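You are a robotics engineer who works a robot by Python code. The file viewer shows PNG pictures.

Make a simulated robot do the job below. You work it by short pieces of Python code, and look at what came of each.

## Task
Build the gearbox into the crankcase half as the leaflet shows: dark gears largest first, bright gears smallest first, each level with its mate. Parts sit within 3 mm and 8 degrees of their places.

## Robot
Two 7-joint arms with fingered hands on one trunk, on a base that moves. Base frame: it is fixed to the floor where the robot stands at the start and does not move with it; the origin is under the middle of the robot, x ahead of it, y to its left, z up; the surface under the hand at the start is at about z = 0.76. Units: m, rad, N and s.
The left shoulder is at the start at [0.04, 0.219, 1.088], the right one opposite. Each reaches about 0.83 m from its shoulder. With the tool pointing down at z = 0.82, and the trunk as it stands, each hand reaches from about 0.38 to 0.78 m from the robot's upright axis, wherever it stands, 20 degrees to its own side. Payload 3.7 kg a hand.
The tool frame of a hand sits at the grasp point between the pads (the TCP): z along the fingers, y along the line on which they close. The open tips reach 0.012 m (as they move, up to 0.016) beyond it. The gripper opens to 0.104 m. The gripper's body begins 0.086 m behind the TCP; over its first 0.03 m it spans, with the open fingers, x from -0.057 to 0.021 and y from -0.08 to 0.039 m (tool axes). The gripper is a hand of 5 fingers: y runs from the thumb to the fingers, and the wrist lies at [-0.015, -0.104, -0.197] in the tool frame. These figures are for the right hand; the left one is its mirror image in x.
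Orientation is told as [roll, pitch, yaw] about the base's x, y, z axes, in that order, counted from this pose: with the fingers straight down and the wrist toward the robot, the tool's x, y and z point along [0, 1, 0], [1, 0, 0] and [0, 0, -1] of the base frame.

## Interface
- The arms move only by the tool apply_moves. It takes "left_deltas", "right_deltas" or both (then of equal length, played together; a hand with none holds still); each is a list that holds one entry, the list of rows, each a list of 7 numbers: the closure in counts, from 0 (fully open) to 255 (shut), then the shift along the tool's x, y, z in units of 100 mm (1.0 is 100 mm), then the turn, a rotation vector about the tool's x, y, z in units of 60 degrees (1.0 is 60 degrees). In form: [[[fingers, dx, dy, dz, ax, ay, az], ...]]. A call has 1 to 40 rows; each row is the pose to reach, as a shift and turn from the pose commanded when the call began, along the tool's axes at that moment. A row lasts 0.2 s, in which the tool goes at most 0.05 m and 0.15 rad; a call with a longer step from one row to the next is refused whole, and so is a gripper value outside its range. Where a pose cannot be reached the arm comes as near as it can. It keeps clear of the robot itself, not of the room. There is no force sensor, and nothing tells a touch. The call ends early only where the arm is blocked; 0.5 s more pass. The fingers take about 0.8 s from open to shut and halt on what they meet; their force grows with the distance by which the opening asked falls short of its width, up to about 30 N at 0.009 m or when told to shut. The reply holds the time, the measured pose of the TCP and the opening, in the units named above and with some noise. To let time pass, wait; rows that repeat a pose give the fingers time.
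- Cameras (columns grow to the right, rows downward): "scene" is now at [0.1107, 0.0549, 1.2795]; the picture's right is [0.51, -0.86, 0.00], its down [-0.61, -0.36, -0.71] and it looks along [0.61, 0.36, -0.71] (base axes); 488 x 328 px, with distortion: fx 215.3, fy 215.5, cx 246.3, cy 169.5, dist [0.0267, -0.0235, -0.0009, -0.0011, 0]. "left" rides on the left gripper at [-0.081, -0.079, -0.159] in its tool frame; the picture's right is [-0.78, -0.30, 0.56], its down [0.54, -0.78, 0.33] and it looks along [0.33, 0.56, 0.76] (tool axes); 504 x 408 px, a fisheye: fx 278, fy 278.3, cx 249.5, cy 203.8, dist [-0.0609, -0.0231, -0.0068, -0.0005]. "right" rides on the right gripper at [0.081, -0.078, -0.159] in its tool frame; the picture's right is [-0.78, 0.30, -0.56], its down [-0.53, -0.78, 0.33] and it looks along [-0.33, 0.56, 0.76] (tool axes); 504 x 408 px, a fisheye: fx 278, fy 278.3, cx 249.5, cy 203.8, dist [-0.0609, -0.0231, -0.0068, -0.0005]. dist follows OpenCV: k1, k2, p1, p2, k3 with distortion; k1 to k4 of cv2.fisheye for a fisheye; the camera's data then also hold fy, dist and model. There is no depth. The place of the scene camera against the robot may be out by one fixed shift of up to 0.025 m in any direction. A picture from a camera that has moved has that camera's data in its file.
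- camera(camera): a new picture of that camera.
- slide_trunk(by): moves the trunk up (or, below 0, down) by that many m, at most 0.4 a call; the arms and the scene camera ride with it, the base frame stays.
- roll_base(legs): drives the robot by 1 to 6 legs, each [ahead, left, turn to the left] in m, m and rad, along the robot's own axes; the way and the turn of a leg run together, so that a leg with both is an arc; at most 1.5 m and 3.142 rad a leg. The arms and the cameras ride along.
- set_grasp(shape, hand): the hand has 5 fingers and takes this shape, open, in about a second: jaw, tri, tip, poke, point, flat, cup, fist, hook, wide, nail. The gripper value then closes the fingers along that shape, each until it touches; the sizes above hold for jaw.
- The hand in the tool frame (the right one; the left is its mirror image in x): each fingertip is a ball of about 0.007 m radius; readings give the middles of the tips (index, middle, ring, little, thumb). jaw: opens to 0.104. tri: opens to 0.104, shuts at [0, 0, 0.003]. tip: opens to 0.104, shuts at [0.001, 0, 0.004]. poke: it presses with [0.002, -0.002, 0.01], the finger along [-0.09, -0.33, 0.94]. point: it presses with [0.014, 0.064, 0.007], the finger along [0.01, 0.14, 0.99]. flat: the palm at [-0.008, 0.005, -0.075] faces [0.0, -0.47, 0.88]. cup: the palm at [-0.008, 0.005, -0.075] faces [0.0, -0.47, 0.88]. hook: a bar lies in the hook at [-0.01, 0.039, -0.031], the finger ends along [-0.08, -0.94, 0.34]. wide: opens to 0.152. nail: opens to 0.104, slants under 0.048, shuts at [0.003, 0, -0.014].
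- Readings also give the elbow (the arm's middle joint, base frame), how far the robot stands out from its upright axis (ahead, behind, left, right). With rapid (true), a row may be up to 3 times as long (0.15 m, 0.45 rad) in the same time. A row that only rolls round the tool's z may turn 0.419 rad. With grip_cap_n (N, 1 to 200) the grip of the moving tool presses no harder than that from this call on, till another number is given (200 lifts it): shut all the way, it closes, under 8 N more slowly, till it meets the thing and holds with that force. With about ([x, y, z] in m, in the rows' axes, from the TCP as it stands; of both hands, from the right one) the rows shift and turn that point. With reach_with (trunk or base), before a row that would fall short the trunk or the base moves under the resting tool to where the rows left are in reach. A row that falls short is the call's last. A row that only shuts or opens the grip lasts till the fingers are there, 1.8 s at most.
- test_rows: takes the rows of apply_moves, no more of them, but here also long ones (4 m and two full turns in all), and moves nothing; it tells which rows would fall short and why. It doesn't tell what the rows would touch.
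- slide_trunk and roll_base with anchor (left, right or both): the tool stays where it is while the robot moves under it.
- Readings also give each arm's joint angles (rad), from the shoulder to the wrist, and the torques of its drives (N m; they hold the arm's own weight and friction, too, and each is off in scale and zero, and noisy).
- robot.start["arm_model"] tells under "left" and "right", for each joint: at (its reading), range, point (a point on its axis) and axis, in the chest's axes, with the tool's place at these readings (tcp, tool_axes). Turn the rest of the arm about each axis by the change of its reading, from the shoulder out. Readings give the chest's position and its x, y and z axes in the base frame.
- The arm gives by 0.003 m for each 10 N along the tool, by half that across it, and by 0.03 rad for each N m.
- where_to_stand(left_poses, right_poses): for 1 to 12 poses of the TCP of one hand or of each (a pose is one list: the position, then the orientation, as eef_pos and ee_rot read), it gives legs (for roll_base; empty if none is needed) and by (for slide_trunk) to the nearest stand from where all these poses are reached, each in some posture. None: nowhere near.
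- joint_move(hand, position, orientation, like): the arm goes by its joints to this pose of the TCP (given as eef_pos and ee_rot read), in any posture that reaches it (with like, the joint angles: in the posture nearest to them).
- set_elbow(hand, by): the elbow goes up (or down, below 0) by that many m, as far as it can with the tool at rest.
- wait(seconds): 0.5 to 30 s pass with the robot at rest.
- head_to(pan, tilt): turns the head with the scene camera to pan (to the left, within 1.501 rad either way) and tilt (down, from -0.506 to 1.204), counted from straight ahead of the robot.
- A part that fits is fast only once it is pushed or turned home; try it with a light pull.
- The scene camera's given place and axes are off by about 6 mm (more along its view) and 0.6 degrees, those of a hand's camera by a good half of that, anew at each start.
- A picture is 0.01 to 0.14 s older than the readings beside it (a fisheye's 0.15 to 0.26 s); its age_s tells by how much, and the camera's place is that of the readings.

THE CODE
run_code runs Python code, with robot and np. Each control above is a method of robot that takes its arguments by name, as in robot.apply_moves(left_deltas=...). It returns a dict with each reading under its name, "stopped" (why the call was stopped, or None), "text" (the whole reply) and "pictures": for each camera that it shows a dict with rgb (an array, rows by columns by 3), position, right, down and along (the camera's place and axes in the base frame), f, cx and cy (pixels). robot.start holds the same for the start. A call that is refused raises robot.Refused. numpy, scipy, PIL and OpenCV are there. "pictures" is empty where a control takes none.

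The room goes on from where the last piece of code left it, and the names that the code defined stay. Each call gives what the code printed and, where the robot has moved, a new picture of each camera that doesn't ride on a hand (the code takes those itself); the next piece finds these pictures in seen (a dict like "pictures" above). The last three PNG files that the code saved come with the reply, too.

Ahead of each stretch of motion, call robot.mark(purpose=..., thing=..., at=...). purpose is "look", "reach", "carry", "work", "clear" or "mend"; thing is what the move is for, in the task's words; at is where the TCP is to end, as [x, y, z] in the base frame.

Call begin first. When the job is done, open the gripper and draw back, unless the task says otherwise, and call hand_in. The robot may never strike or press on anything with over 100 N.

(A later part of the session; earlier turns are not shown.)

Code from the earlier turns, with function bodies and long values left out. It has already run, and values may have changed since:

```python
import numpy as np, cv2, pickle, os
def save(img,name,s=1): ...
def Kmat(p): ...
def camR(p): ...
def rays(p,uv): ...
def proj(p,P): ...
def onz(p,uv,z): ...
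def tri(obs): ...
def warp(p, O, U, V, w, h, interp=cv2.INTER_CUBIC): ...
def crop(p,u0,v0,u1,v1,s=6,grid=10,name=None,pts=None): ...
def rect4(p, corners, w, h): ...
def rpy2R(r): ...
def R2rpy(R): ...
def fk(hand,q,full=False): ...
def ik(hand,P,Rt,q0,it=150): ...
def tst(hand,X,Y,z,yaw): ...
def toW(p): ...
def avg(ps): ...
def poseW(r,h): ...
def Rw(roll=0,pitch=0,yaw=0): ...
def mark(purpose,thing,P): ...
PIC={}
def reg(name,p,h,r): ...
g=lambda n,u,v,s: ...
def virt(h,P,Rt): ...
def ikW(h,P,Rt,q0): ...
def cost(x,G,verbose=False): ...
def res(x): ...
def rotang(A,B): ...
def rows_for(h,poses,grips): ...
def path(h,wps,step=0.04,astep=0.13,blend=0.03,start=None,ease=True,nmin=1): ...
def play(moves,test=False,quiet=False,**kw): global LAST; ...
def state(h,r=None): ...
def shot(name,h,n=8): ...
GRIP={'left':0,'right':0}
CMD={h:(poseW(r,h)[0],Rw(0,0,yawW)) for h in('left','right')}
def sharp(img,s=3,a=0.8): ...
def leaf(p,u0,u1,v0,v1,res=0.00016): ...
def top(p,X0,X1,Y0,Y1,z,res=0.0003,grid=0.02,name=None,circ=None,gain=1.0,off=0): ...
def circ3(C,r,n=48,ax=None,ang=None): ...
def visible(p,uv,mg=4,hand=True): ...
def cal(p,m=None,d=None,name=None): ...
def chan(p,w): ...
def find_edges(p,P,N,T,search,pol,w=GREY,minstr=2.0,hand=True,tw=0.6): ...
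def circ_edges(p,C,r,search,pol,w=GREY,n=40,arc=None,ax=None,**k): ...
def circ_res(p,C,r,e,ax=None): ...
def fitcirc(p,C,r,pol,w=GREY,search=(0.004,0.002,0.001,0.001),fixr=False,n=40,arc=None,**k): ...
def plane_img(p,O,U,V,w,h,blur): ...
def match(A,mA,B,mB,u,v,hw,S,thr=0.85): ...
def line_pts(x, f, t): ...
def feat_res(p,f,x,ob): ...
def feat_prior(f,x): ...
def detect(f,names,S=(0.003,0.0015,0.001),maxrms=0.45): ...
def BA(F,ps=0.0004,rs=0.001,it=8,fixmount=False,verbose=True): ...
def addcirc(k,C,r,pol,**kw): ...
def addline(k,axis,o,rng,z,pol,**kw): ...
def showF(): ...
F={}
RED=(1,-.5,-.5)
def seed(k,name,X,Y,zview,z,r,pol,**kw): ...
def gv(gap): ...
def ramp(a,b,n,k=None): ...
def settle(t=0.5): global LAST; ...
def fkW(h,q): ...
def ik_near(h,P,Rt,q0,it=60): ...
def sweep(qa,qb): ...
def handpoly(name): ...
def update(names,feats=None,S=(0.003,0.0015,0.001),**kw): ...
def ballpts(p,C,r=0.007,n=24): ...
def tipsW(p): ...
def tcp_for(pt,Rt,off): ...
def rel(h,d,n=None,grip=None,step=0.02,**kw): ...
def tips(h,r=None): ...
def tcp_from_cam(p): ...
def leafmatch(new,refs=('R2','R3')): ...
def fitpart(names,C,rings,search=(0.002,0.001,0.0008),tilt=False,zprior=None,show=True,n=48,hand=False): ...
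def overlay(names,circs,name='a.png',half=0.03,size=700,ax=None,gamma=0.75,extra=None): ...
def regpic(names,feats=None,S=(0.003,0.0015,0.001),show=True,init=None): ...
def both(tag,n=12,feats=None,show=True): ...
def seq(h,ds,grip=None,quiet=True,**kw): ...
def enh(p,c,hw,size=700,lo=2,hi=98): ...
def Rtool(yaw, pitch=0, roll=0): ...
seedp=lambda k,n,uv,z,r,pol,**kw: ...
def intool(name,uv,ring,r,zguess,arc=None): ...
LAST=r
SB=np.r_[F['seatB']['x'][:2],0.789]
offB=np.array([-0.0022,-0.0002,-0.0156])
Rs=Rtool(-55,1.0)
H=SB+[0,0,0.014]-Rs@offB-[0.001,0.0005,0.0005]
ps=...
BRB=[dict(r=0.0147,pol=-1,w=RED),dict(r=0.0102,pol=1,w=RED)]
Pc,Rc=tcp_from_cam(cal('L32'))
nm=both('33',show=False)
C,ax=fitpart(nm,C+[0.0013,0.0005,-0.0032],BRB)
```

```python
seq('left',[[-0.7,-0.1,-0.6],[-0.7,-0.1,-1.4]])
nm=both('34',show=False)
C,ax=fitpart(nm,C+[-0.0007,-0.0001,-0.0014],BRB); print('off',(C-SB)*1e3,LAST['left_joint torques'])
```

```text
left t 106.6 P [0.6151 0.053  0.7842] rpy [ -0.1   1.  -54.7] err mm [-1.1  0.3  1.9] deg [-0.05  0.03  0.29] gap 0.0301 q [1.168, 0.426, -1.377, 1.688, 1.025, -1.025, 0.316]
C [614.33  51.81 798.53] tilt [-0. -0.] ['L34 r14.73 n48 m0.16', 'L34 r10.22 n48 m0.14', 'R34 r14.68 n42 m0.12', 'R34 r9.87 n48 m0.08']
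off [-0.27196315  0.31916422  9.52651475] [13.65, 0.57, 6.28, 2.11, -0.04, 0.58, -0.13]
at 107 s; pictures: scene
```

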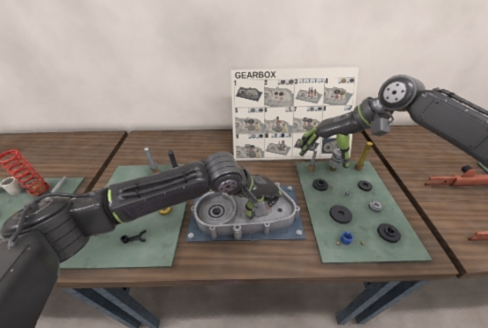

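```python
seq('left',[[0.15,-0.25,-0.3],[0.15,-0.25,-1.2]])
nm=both('35',show=False)
C,ax=fitpart(nm,C+[0.0,-0.0001,-0.0005],BRB); fitpart(nm,C,BRB,tilt=True); print('off',(C-SB)*1e3,LAST['left_joint torques'])
save(np.hstack([enh(PIC[n],proj(cal(n),SB+[0,0,.004])[0],0.034*278/np.linalg.norm(PIC[n]['position']-SB)) for n in nm]),'a.png')
```

```text
left t 107.6 P [0.6156 0.053  0.7838] rpy [  0.1   0.9 -54.8] err mm [-0.7  0.5  2.7] deg [-0.08 -0.13  0.18] gap 0.0301 q [1.166, 0.426, -1.377, 1.684, 1.025, -1.023, 0.312]
C [614.78  51.91 798.39] tilt [-0.  0.] ['L35 r14.76 n48 m0.12', 'L35 r10.23 n46 m0.21', 'R35 r14.67 n42 m0.05', 'R35 r9.82 n48 m0.06']
C [614.78  51.91 798.39] tilt [-0.3  0.3] ['L35 r14.73 n48 m0.12', 'L35 r10.21 n46 m0.22', 'R35 r14.70 n42 m0.06', 'R35 r9.83 n48 m0.06']
off [0.17515021 0.42095166 9.39101709] [12.64, 1.09, 5.46, 1.89, -0.09, 0.35, -0.14]
at 108 s; pictures: scene, a.png
```

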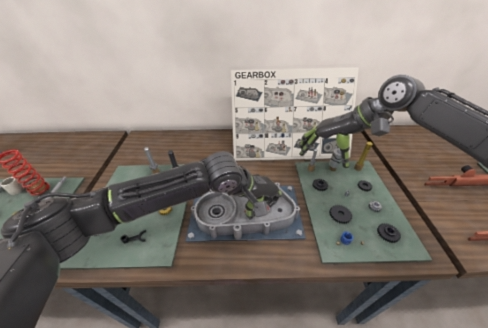

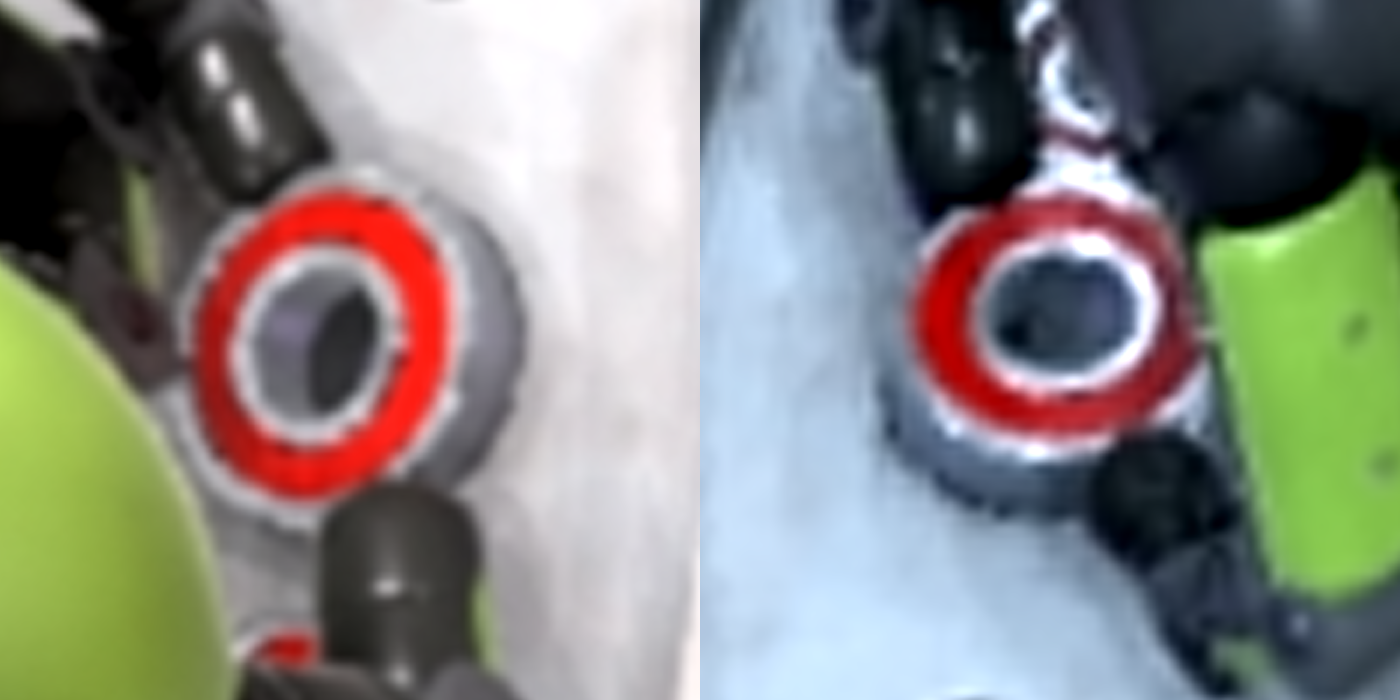

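```python
mark('clear','large bearing',CMD['left'][0]+[0,0,0.016])
g1=gv(0.043)
seq('left',[[0,-0.2,1.0],[0,-0.2,1.0],[0,-0.2,2.5],[0,0,8],[0,0,16]],grip=[g1]*5)
nm=both('36',show=False)
save(np.hstack([enh(PIC[n],proj(cal(n),SB+[0,0,.004])[0],0.04*278/np.linalg.norm(PIC[n]['position']-SB)) for n in nm]),'a.png')
C,ax=fitpart(nm,SB+[0,0,0.002],BRB,search=(0.004,0.002,0.001),tilt=True); print('off',(C-SB)*1e3)
```

```text
left t 109.6 P [0.6181 0.0512 0.7966] rpy [  0.    1.1 -54.8] err mm [ 1.7 -1.3 -0.5] deg [0.07 0.05 0.23] gap 0.0433 q [1.189, 0.424, -1.361, 1.696, 1.045, -1.051, 0.318]
C [614.07  50.62 794.28] tilt [ -5.1 -12.4] ['L36 r14.68 n48 m0.11', 'L36 r10.18 n48 m0.12', 'R36 r14.79 n48 m0.07', 'R36 r9.99 n48 m0.09']
off [-0.53178628 -0.86606658  5.27743437]
at 110 s; pictures: scene, a.png
```

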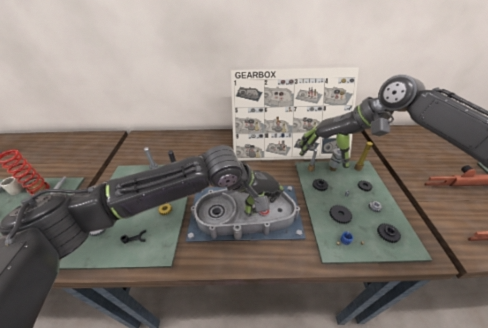

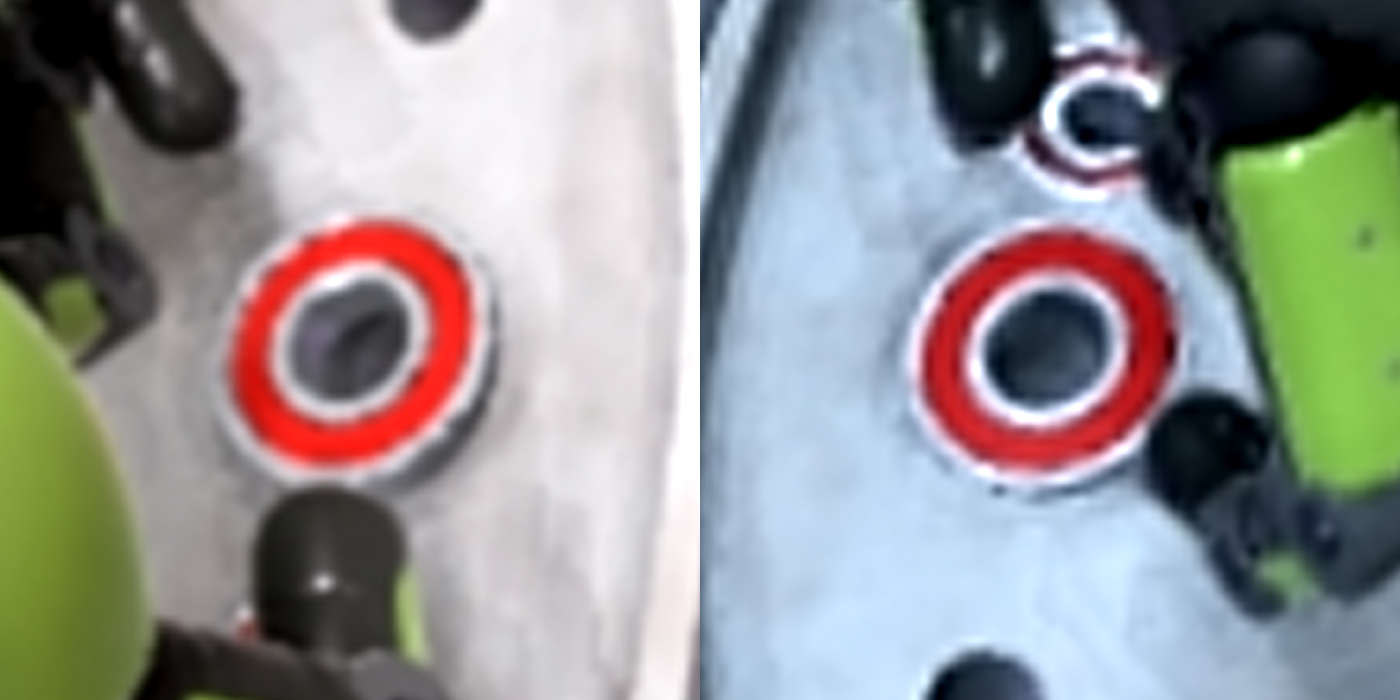

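```python
P,Rt=CMD['left']; hd=-ax[:2]/np.linalg.norm(ax[:2]); hd=np.r_[hd,0]; print(hd)
Ct=np.r_[C[:2],0]+hd*0.0132; T=Ct-np.r_[(Rt@np.array([-0.0015,-0.0185,-0.007]))[:2],0]+[0.0003,0.0003,0]; print(T,P)
mark('work','large bearing',T+[0,0,0.786])
ps=[(np.r_[P[:2]*.5+T[:2]*.5,0.7975],Rt),(T+[0,0,0.7965],Rt),(T+[0,0,0.793],Rt),(T+hd*0.0003+[0,0,0.7905],Rt),(T+hd*0.0013+[0,0,0.789],Rt),(T+hd*0.0023+[0,0,0.7878],Rt),(T+hd*0.003+[0,0,0.7865],Rt)]
play({'left':(ps,gv(0.025))},quiet=True); settle(); state('left'); print(LAST['left_joint torques'],LAST['left_fingertips'])
nm=both('37',show=False)
save(np.hstack([enh(PIC[n],proj(cal(n),SB+[0,0,.004])[0],0.04*278/np.linalg.norm(PIC[n]['position']-SB)) for n in nm]),'a.png')
C,ax=fitpart(nm,SB+[0,0,0.002],BRB,search=(0.004,0.002,0.001),tilt=True); print('off',(C-SB)*1e3)
```

```text
[0.38196347 0.92417742 0.        ]
[0.63118107 0.04892759 0.        ] [0.61631341 0.05245717 0.79709889]
left t 111.6 P [0.6328 0.0505 0.7884] rpy [ -0.1   1.1 -54.7] err mm [ 0.5 -1.2  1.9] deg [0.09 0.13 0.35] gap 0.025 q [1.185, 0.4, -1.358, 1.616, 1.068, -1.025, 0.257]
[12.66, 0.6, 4.86, 0.75, -0.24, 0.24, -0.21] [[-0.0019, 0.0198, -0.0147], [0.0085, -0.0037, -0.0473], [0.0253, -0.0069, -0.0547], [0.0367, -0.0087, -0.0621], [-0.0035, -0.0201, -0.0161]]
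C [614.44  50.51 794.15] tilt [ -1.7 -11.8] ['L37 r14.71 n40 m0.13', 'L37 r10.14 n43 m0.15', 'R37 r14.76 n45 m0.09', 'R37 r9.95 n48 m0.07']
off [-0.16516614 -0.97731604  5.15047162]
at 112 s; pictures: scene, a.png
```

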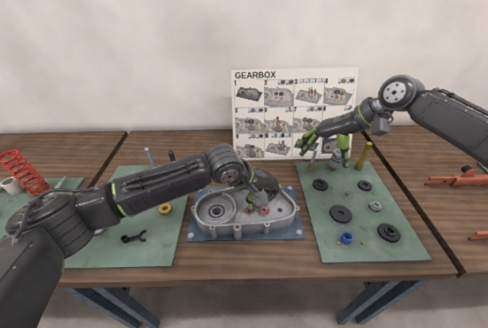

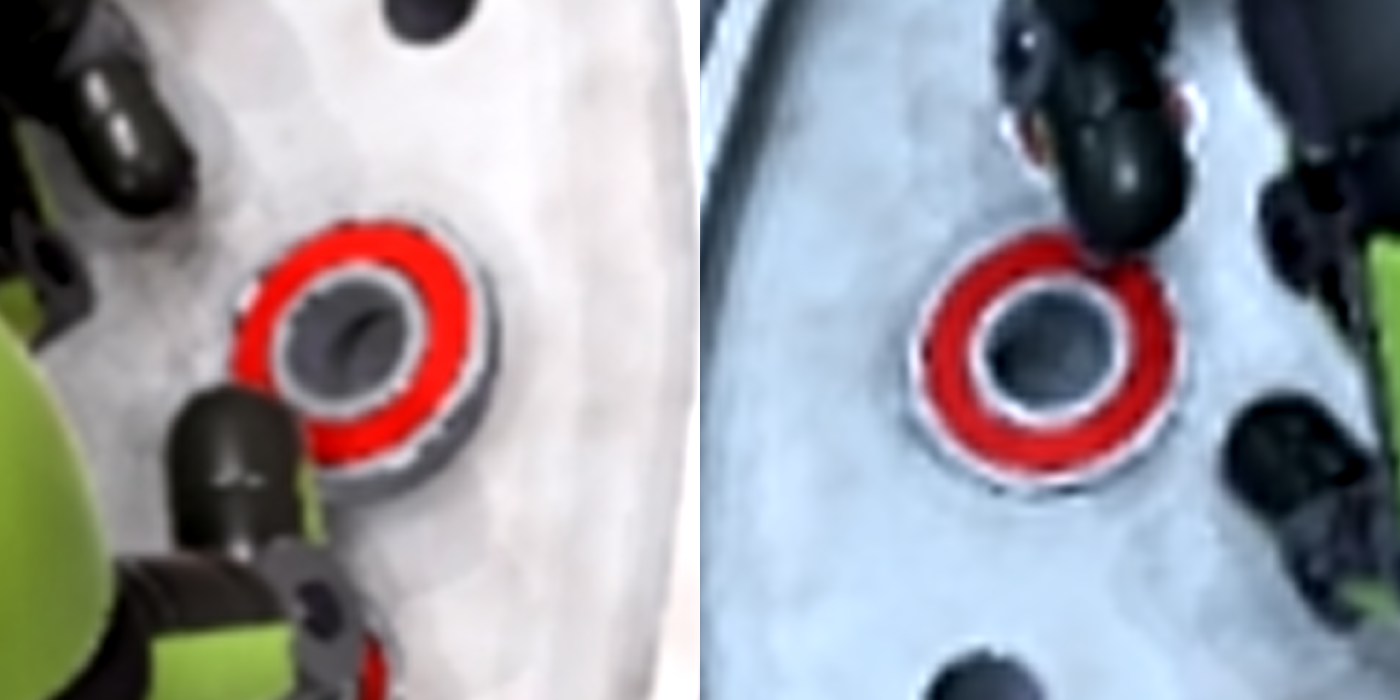

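```python
seq('left',[[-1.5,1.0,0],[-3.5,1.8,-0.3],[-6,2.2,-0.8],[-8,2.2,-1.3]]); print(LAST['left_joint torques'],LAST['left_fingertips'])
nm=both('38',show=False)
save(np.hstack([enh(PIC[n],proj(cal(n),SB+[0,0,.004])[0],0.04*278/np.linalg.norm(PIC[n]['position']-SB)) for n in nm]),'a.png')
C,ax=fitpart(nm,SB+[0,0,0.002],BRB,search=(0.004,0.002,0.001),tilt=True); print('off',(C-SB)*1e3)
```

```text
left t 113.4 P [0.6265 0.052  0.7909] rpy [ -0.    0.9 -54.7] err mm [ 2.2 -1.9  5.7] deg [-0.11 -0.08  0.29] gap 0.0263 q [1.18, 0.414, -1.36, 1.649, 1.051, -1.031, 0.279]
[10.54, 0.25, 2.99, 2.07, 0.44, -0.08, -0.11] [[-0.0019, 0.0198, -0.0147], [0.0085, -0.0037, -0.0473], [0.0253, -0.0069, -0.0547], [0.0367, -0.0087, -0.0621], [-0.0014, -0.0203, -0.0146]]
C [614.27  50.52 794.15] tilt [ -3.4 -11.3] ['L38 r14.67 n41 m0.11', 'L38 r10.13 n42 m0.10', 'R38 r14.72 n45 m0.09', 'R38 r9.91 n48 m0.06']
off [-0.3369267  -0.97004173  5.15419822]
at 113 s; pictures: scene, a.png
```

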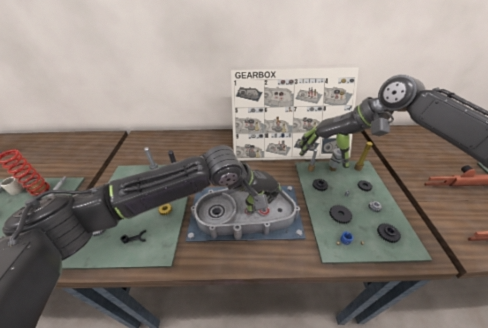

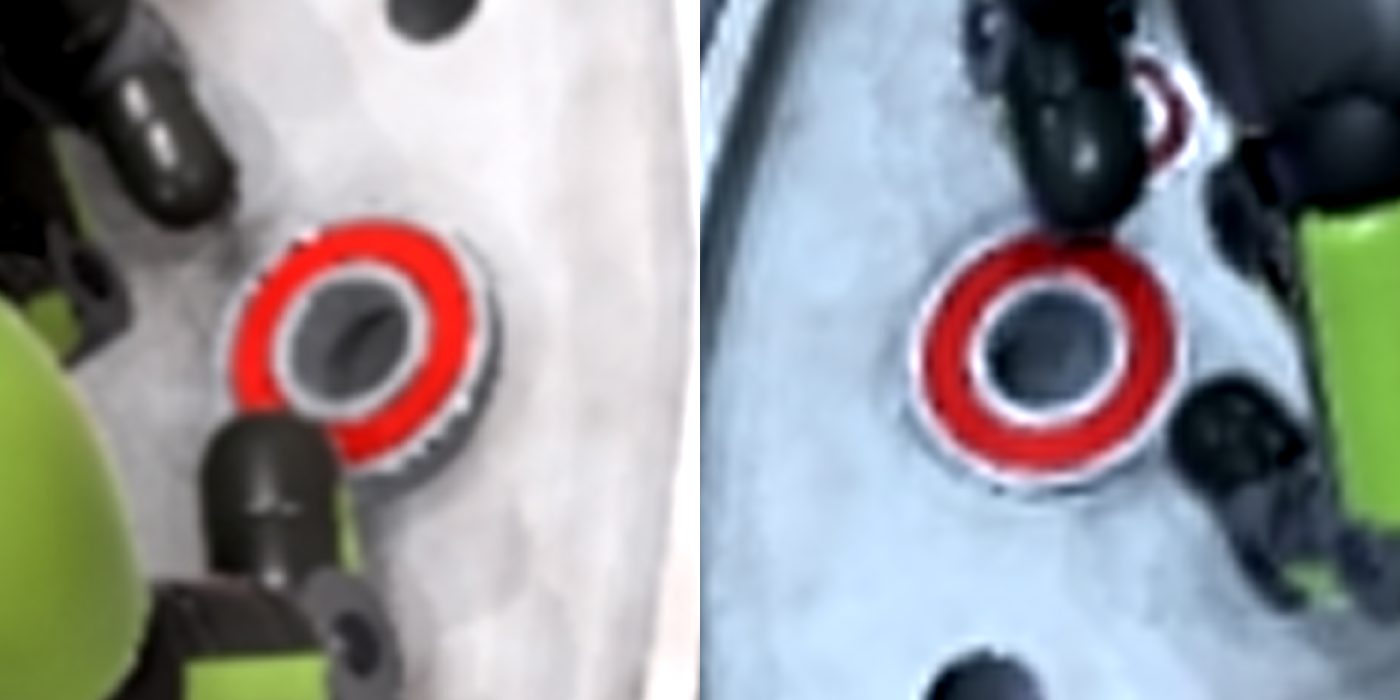

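```python
P,Rt=CMD['left']
W=[[0.6255,0.0528,0.7895],[0.6260,0.0505,0.7930],[0.6258,0.0470,0.7925],[0.6258,0.0470,0.7895],[0.6263,0.0485,0.7888],[0.6268,0.0502,0.7888],[0.6273,0.0519,0.7888],[0.6277,0.0533,0.7886]]
play({'left':([(np.array(w),Rt) for w in W],None)},quiet=True); settle(); state('left'); print(LAST['left_joint torques'],LAST['left_fingertips'])
nm=both('39',show=False)
save(np.hstack([enh(PIC[n],proj(cal(n),SB+[0,0,.004])[0],0.04*278/np.linalg.norm(PIC[n]['position']-SB)) for n in nm]),'a.png')
C,ax=fitpart(nm,SB+[0,0,0.004],BRB,search=(0.004,0.002,0.001),tilt=True); print('off',(C-SB)*1e3)
```

```text
left t 116.0 P [0.6282 0.0531 0.7899] rpy [  0.    1.1 -54.7] err mm [ 0.5 -0.2  1.3] deg [0.07 0.05 0.29] gap 0.0257 q [1.178, 0.412, -1.354, 1.642, 1.056, -1.033, 0.271]
[13.2, 0.88, 5.39, 2.15, -0.02, 0.47, -0.13] [[-0.0019, 0.0198, -0.0147], [0.0085, -0.0037, -0.0473], [0.0253, -0.0069, -0.0547], [0.0367, -0.0087, -0.0621], [-0.0013, -0.021, -0.0144]]
C [614.27  50.52 794.25] tilt [ -3.1 -10.5] ['L39 r14.61 n42 m0.08', 'L39 r10.06 n47 m0.12', 'R39 r14.74 n48 m0.08', 'R39 r9.96 n48 m0.07']
off [-0.330577   -0.96594069  5.2474427 ]
at 116 s; pictures: scene, a.png
```

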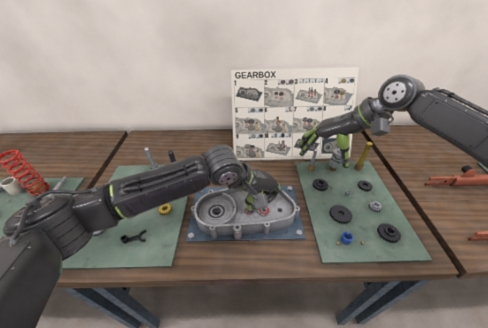

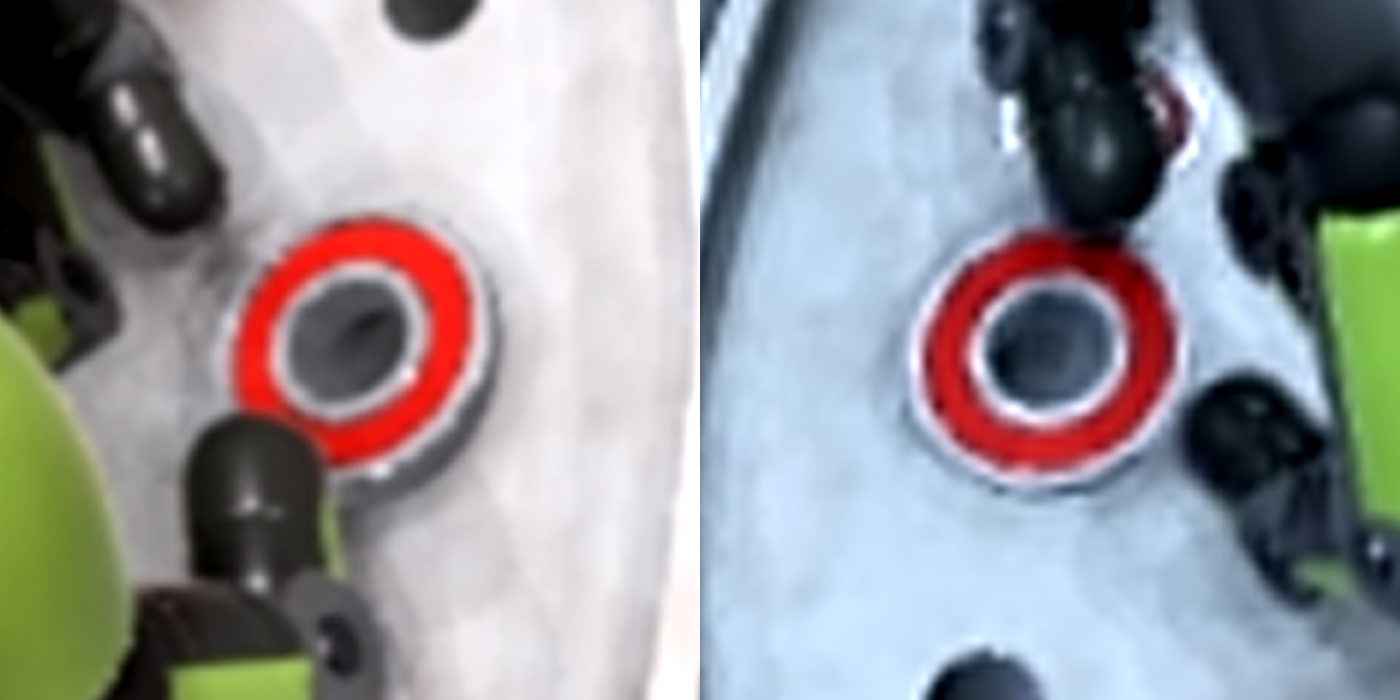

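```python
P,Rt=CMD['left']; hd=np.r_[-ax[:2]/np.linalg.norm(ax[:2]),0]; print(hd)
T=np.r_[C[:2],0]+hd*0.0125-np.r_[(Rt@np.array([0,-0.0335,0.013]))[:2],0]; print(T)
ps=[(P+[0,0,0.006],Rt),(np.r_[P[:2]*.5+T[:2]*.5,0.808],Rt),(T+[0,0,0.817],Rt),(T+[0,0,0.818],Rt),(T+[0,0,0.817],Rt),(T+[0,0,0.8145],Rt)]
play({'left':(ps,[GRIP['left']]*2+[gv(0.052)]*4)},quiet=True); settle(); state('left'); print(LAST['left_joint torques'],LAST['left_fingertips'],(tips('left')[2]-SB)*1e3)
nm=both('40',show=False)
save(np.hstack([enh(PIC[n],proj(cal(n),SB+[0,0,.004])[0],0.04*278/np.linalg.norm(PIC[n]['position']-SB)) for n in nm]),'a.png')
C,ax=fitpart(nm,SB+[0,0,0.004],BRB,search=(0.004,0.002,0.001),tilt=True); print('off',(C-SB)*1e3)
Pc,Rc=tcp_from_cam(cal(nm[0])); print((Pc+Rc@np.array(LAST['left_fingertips'][4])-SB)*1e3)
```

```text
[0.27889557 0.96032143 0.        ]
[0.63710037 0.0349009  0.        ]
left t 118.0 P [0.6372 0.0349 0.8149] rpy [ -0.1   1.1 -54.8] err mm [0.1 0.  0.4] deg [0.09 0.13 0.24] gap 0.0523 q [1.241, 0.354, -1.353, 1.592, 1.1, -1.063, 0.276]
[15.04, 0.23, 6.6, 2.23, -0.04, 0.74, -0.11] [[-0.0008, 0.0331, -0.0112], [0.0085, -0.0037, -0.0473], [0.0253, -0.0069, -0.0547], [0.0367, -0.0087, -0.0621], [0.0004, -0.0342, -0.011]] [ 3.35422597 11.43869668 37.58134906]
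C [614.39  50.59 794.32] tilt [ -3.5 -10.5] ['L40 r14.62 n48 m0.12', 'L40 r10.12 n48 m0.17', 'R40 r14.84 n48 m0.09', 'R40 r10.02 n48 m0.07']
off [-0.21047245 -0.89313333  5.31670107]
[ 4.27441676 11.58512497 37.34141243]
at 118 s; pictures: scene, a.png
```

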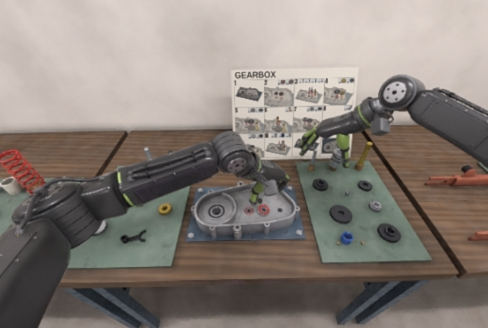

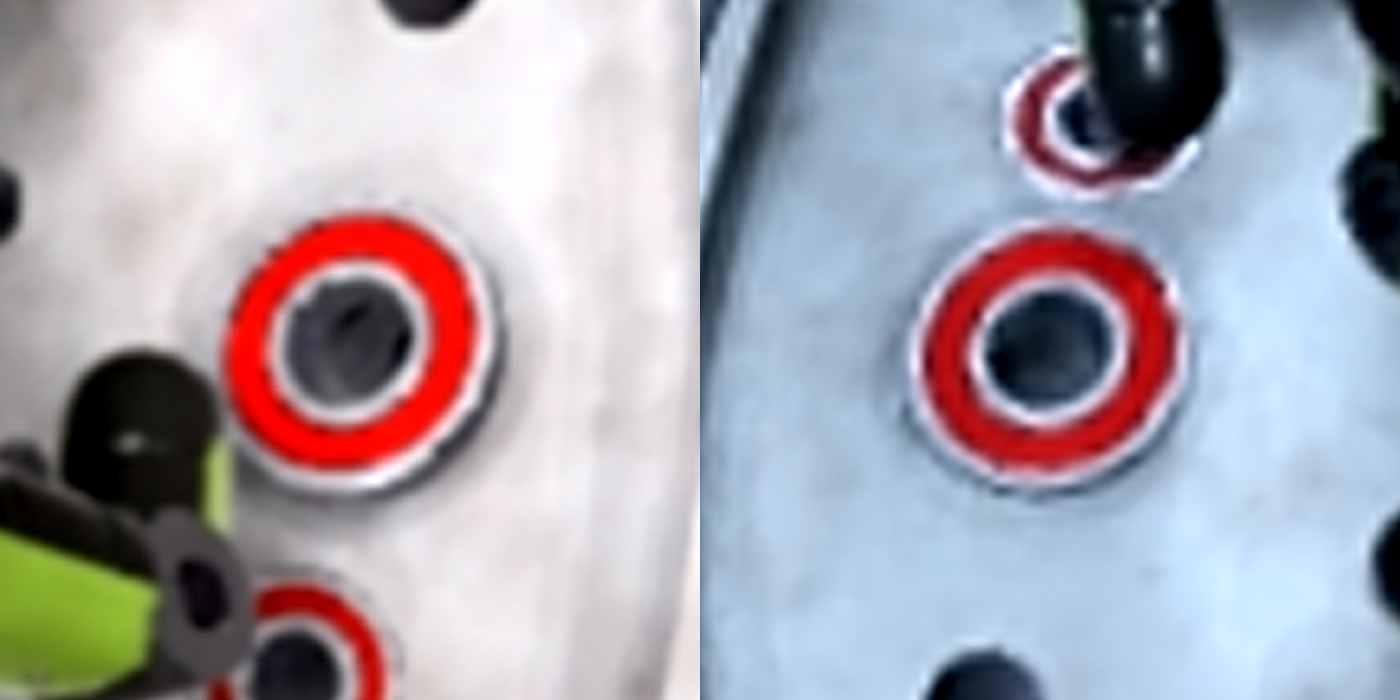

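```python
P,Rt=CMD['left']
play({'left':([(P+[-0.006,0.008,0.012],Rt),(P+[-0.008,0.012,0.019],Rt)],None)},quiet=True)
LAST=robot.set_grasp(shape='tri',hand='left'); GRIP['left']=0
T=np.r_[C[:2],0]+hd*0.0128-np.r_[(Rt@np.array([0,-0.0228,0.013]))[:2],0]-[0.0004,0,0]; print(T)
ps=[(T+[0,0,0.833],Rt),(T+[0,0,0.831],Rt),(T+[0,0,0.826],Rt),(T+[0,0,0.817],Rt),(T+[0,0,0.811],Rt),(T+[0,0,0.8085],Rt)]+[(T+hd*d+[0,0,z],Rt) for d,z in((0.001,0.808),(0.002,0.808),(0.003,0.8078),(0.004,0.8076))]
play({'left':(ps,gv(0.030))},quiet=True); settle(); state('left'); print(LAST['left_joint torques'],LAST['left_fingertips'])
nm=both('41',show=False)
save(np.hstack([enh(PIC[n],proj(cal(n),SB+[0,0,.004])[0],0.04*278/np.linalg.norm(PIC[n]['position']-SB)) for n in nm]),'a.png')
C,ax=fitpart(nm,SB+[0,0,0.004],BRB,search=(0.004,0.002,0.001),tilt=True); print('off',(C-SB)*1e3)
Pc,Rc=tcp_from_cam(cal(nm[0])); print((Pc+Rc@np.array(LAST['left_fingertips'][4])-SB)*1e3,Pc)
```

```text
[0.63076781 0.04402539 0.        ]
left t 122.8 P [0.633  0.0468 0.8093] rpy [ -0.1   0.9 -54.8] err mm [ 1.1 -1.1  1.7] deg [-0.1  -0.    0.24] gap 0.0308 q [1.22, 0.391, -1.346, 1.628, 1.091, -1.059, 0.272]
[13.01, 1.19, 5.06, 1.4, -0.1, -0.01, -0.22] [[-0.0088, 0.0218, 0.0043], [0.0089, 0.0222, 0.0042], [0.0253, -0.0069, -0.0547], [0.0357, -0.0076, -0.0622], [-0.0002, -0.0237, 0.0033]]
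C [614.28  50.56 794.35] tilt [ -3.3 -10.8] ['L41 r14.68 n41 m0.11', 'L41 r10.14 n43 m0.16', 'R41 r14.73 n48 m0.11', 'R41 r9.93 n48 m0.06']
off [-0.32174259 -0.92326735  5.34891261]
[ 4.73646834 14.06297711 17.4044466 ] [0.63321378 0.04626805 0.8092956 ]
at 123 s; pictures: scene, a.png
```

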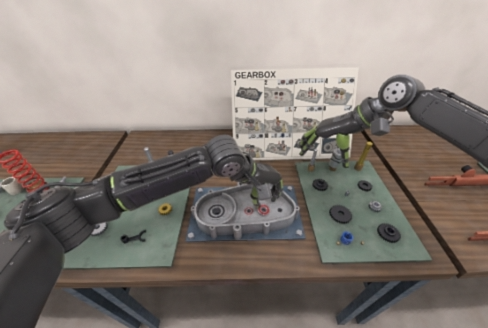

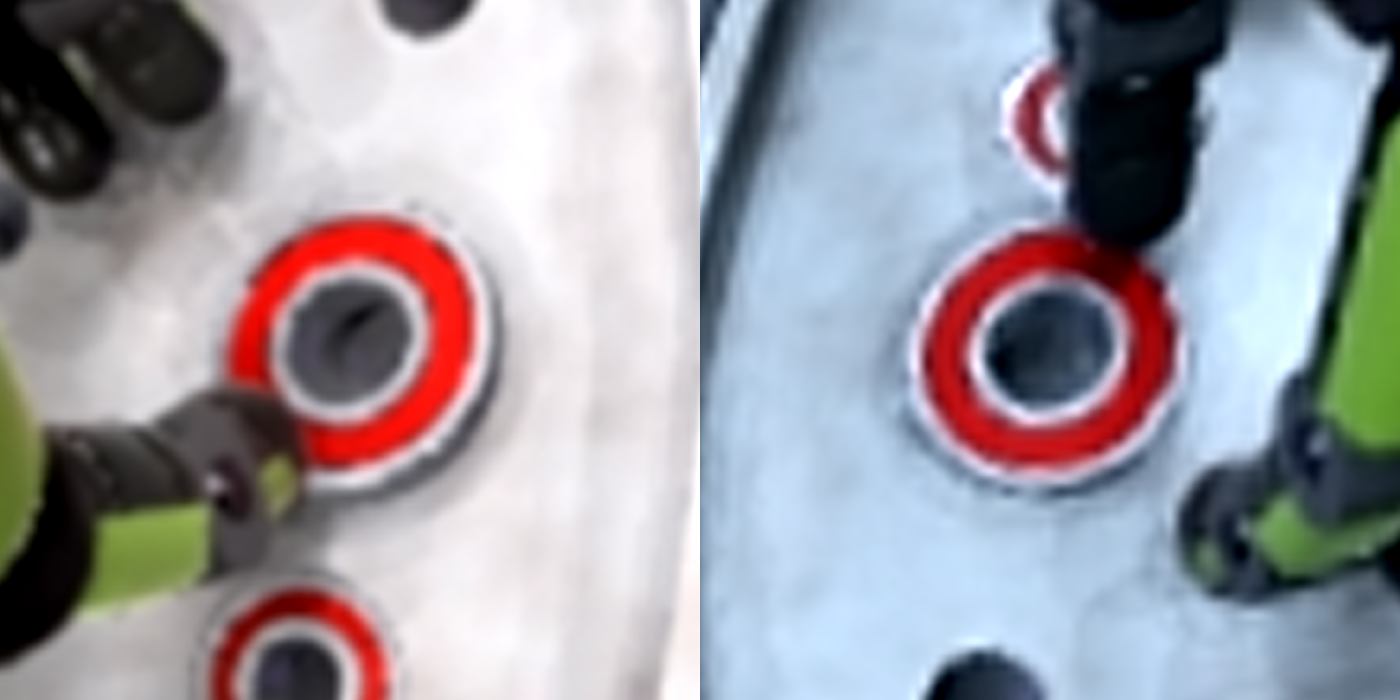

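```python
P,Rt=CMD['left']; hd=np.r_[-ax[:2]/np.linalg.norm(ax[:2]),0]
T=np.r_[C[:2],0]+hd*0.012-np.r_[(Rt@np.array([-0.0088,0.0175+0.001,0.011]))[:2],0]-[0.0005,0,0]; print(T)
ps=[(P+[0,0,0.007],Rt),(np.r_[P[:2]*.5+T[:2]*.5,0.817],Rt),(T+[0,0,0.816],Rt),(T+[0,0,0.812],Rt),(T+[0,0,0.8085],Rt)]+[(T+hd*d+[0,0,z],Rt) for d,z in((0.0008,0.807),(0.002,0.8063),(0.0035,0.806),(0.005,0.806),(0.006,0.806))]
play({'left':(ps,[GRIP['left']]+[gv(0.021)]*9)},quiet=True); settle(); state('left'); print(LAST['left_joint torques'],LAST['left_fingertips'])
nm=both('42',show=False)
save(np.hstack([enh(PIC[n],proj(cal(n),SB+[0,0,.004])[0],0.04*278/np.linalg.norm(PIC[n]['position']-SB)) for n in nm]),'a.png')
C,ax=fitpart(nm,SB+[0,0,0.004],BRB,search=(0.004,0.002,0.001),tilt=True); print('off',(C-SB)*1e3)
Pc,Rc=tcp_from_cam(cal(nm[0])); print((Pc+Rc@np.array(LAST['left_fingertips'][0])-SB)*1e3,Pc)
```

```text
[0.61399534 0.08208167 0.        ]
left t 125.8 P [0.6152 0.0869 0.8102] rpy [ -0.2   0.4 -54.8] err mm [-0.6 -0.9  4.2] deg [-0.62 -0.16  0.24] gap 0.0216 q [1.187, 0.527, -1.323, 1.765, 1.1, -1.054, 0.264]
[11.07, 2.3, 3.9, 0.69, -0.27, -0.26, -0.22] [[-0.0094, 0.0176, 0.0036], [0.0088, 0.0175, 0.0036], [0.0257, -0.0069, -0.056], [0.0357, -0.0076, -0.0622], [0.0004, -0.0178, 0.004]]
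C [614.37  50.51 794.4 ] tilt [ -1.8 -10.1] ['L42 r14.58 n39 m0.09', 'L42 r10.05 n41 m0.06', 'R42 r14.75 n48 m0.10', 'R42 r9.96 n48 m0.07']
off [-0.23386119 -0.97521341  5.40378566]
[ 4.45878547 14.69624838 17.16836966] [0.61662108 0.0859544  0.80993526]
at 126 s; pictures: scene, a.png
```

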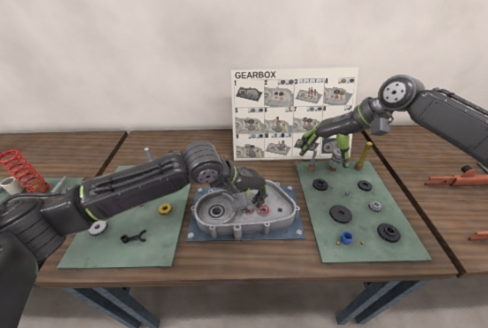

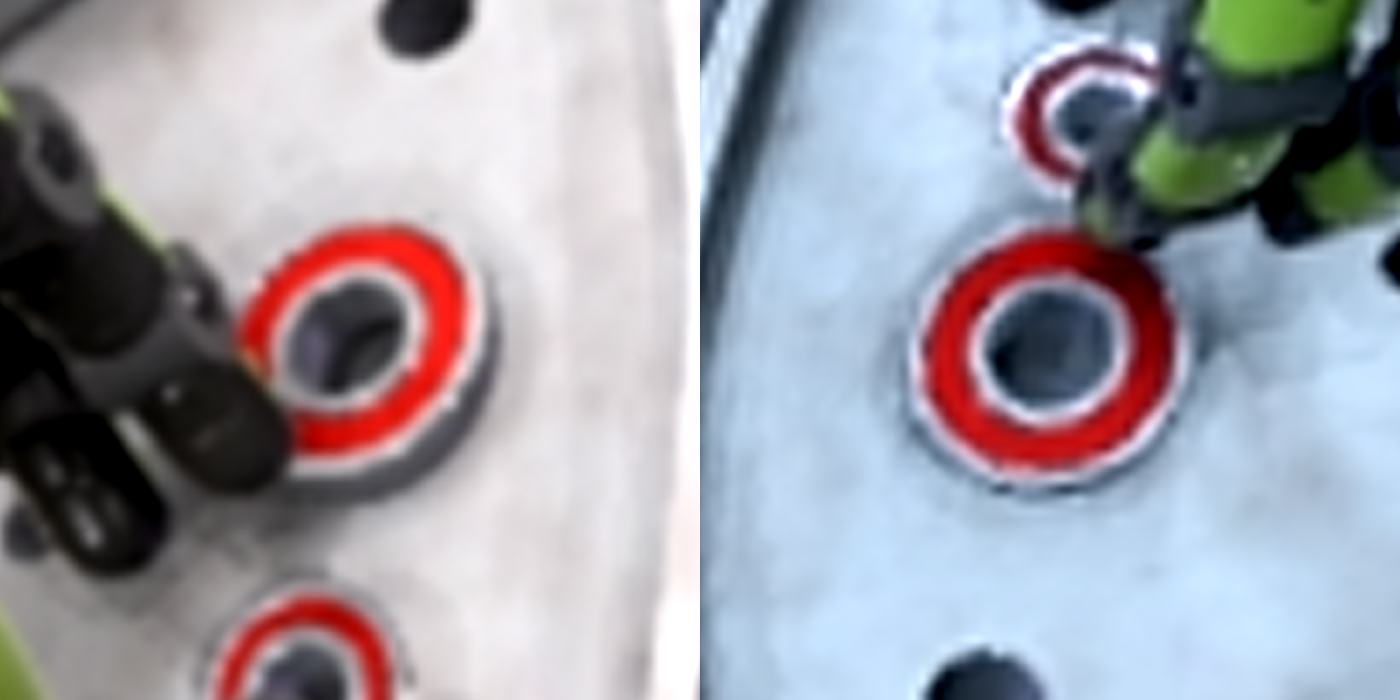

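```python
seq('left',[[0,1.2,0.3],[-0.5,2.3,0.6],[-2.2,3.0,0.8],[-4.5,3.2,0.8],[-7,3.0,0.5]]); print(LAST['left_joint torques'],LAST['left_fingertips'])
nm=both('43',show=False)
save(np.hstack([enh(PIC[n],proj(cal(n),SB+[0,0,.004])[0],0.04*278/np.linalg.norm(PIC[n]['position']-SB)) for n in nm]),'a.png')
C,ax=fitpart(nm,SB+[0,0,0.004],BRB,search=(0.004,0.002,0.001),tilt=True); print('off',(C-SB)*1e3)
Pc,Rc=tcp_from_cam(cal(nm[0])); print((Pc+Rc@np.array(LAST['left_fingertips'][0])-SB)*1e3,Pc)
```

```text
left t 127.7 P [0.6105 0.0908 0.807 ] rpy [  0.1   1.  -54.8] err mm [ 1.7 -0.   0.5] deg [ 0.06 -0.03  0.23] gap 0.0226 q [1.189, 0.546, -1.344, 1.789, 1.091, -1.051, 0.283]
[14.04, 0.71, 6.64, 2.13, -0.08, 0.74, -0.08] [[-0.0095, 0.0173, 0.004], [0.0088, 0.0175, 0.0036], [0.0257, -0.0069, -0.056], [0.0357, -0.0076, -0.0622], [0.0004, -0.0178, 0.004]]
C [614.58  50.53 794.52] tilt [ 0.  -9.9] ['L43 r14.61 n35 m0.08', 'L43 r10.01 n38 m0.10', 'R43 r14.81 n48 m0.07', 'R43 r10.01 n48 m0.08']
off [-0.02300093 -0.95164882  5.51928116]
[-1.62200018 20.20462495 13.46302311] [0.61079421 0.09123629 0.80679076]
at 128 s; pictures: scene, a.png
```

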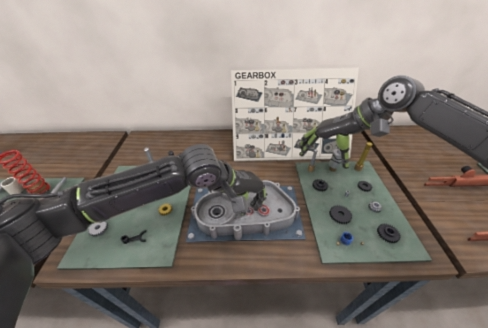

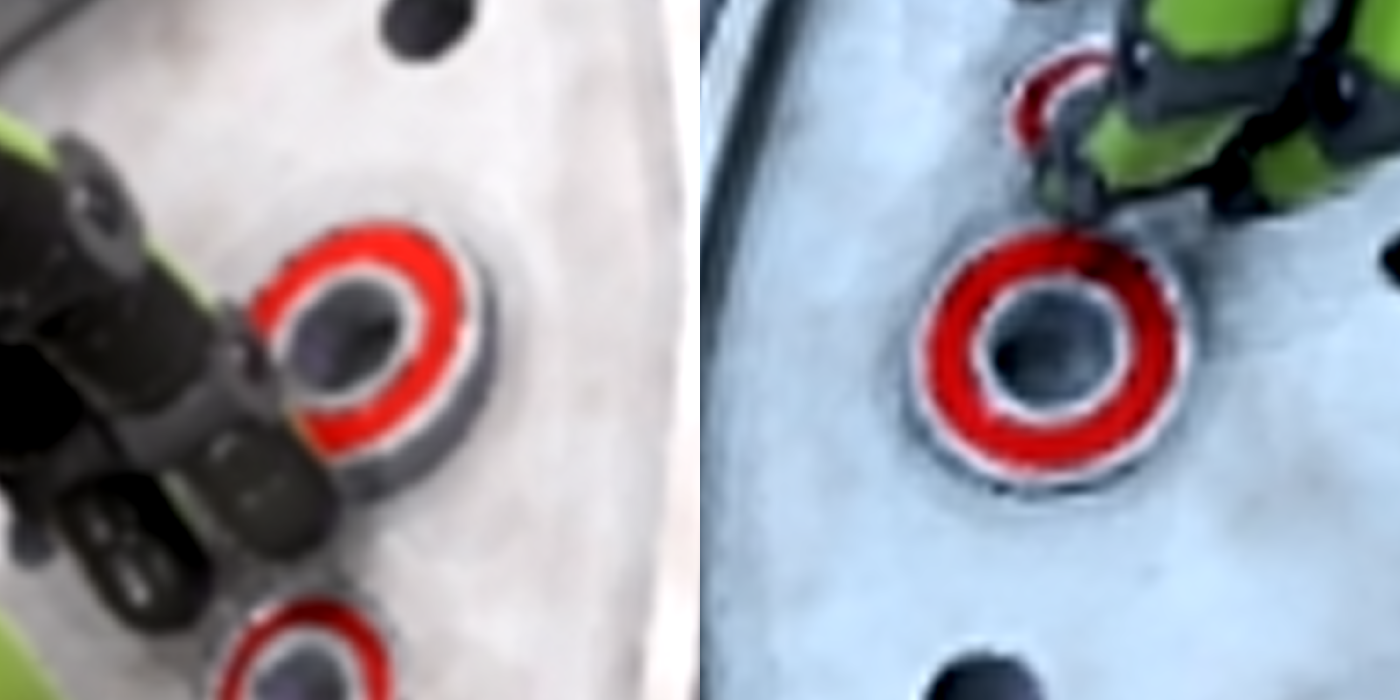

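```python
P,Rt=CMD['left']
D=lambda x,y,z:(P+np.array([x,y,z])*1e-3,Rt)
ps=[D(0.5,0.5,4),D(1,-2.5,6.5),D(1,-5,5.5),D(1,-5,2.5),D(1,-5.2,0.5),D(2,-5.5,-1),D(0,-5.8,-2),D(1,-6,-3)]
play({'left':(ps,None)},quiet=True); settle(); state('left'); print(LAST['left_joint torques'],LAST['left_fingertips'])
nm=both('44',show=False)
save(np.hstack([enh(PIC[n],proj(cal(n),SB+[0,0,.004])[0],0.04*278/np.linalg.norm(PIC[n]['position']-SB)) for n in nm]),'a.png')
C,ax=fitpart(nm,SB+[0,0,0.003],BRB,search=(0.004,0.002,0.001),tilt=True); print('off',(C-SB)*1e3)
Pc,Rc=tcp_from_cam(cal(nm[0])); print((Pc+Rc@np.array(LAST['left_fingertips'][0])-SB)*1e3,Pc)
```

```text
left t 130.0 P [0.6099 0.086  0.8042] rpy [  0.1   1.  -54.8] err mm [0.2 1.2 0.7] deg [ 0.06 -0.03  0.23] gap 0.0212 q [1.182, 0.532, -1.346, 1.782, 1.079, -1.051, 0.29]
[14.05, 0.42, 6.43, 2.27, -0.04, 0.73, -0.11] [[-0.0093, 0.0185, 0.0037], [0.0088, 0.0175, 0.0036], [0.0257, -0.0069, -0.056], [0.0357, -0.0076, -0.0622], [0.0004, -0.0178, 0.004]]
C [614.56  51.36 788.84] tilt [-0.1  0.5] ['L44 r14.58 n31 m0.09', 'L44 r10.11 n32 m0.11', 'R44 r14.77 n47 m0.09', 'R44 r9.83 n48 m0.05']
off [-0.04155308 -0.12510085 -0.15852635]
[-1.22150407 14.4275642  10.3436851 ] [0.61033303 0.08632278 0.80341872]
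at 130 s; pictures: scene, a.png
```

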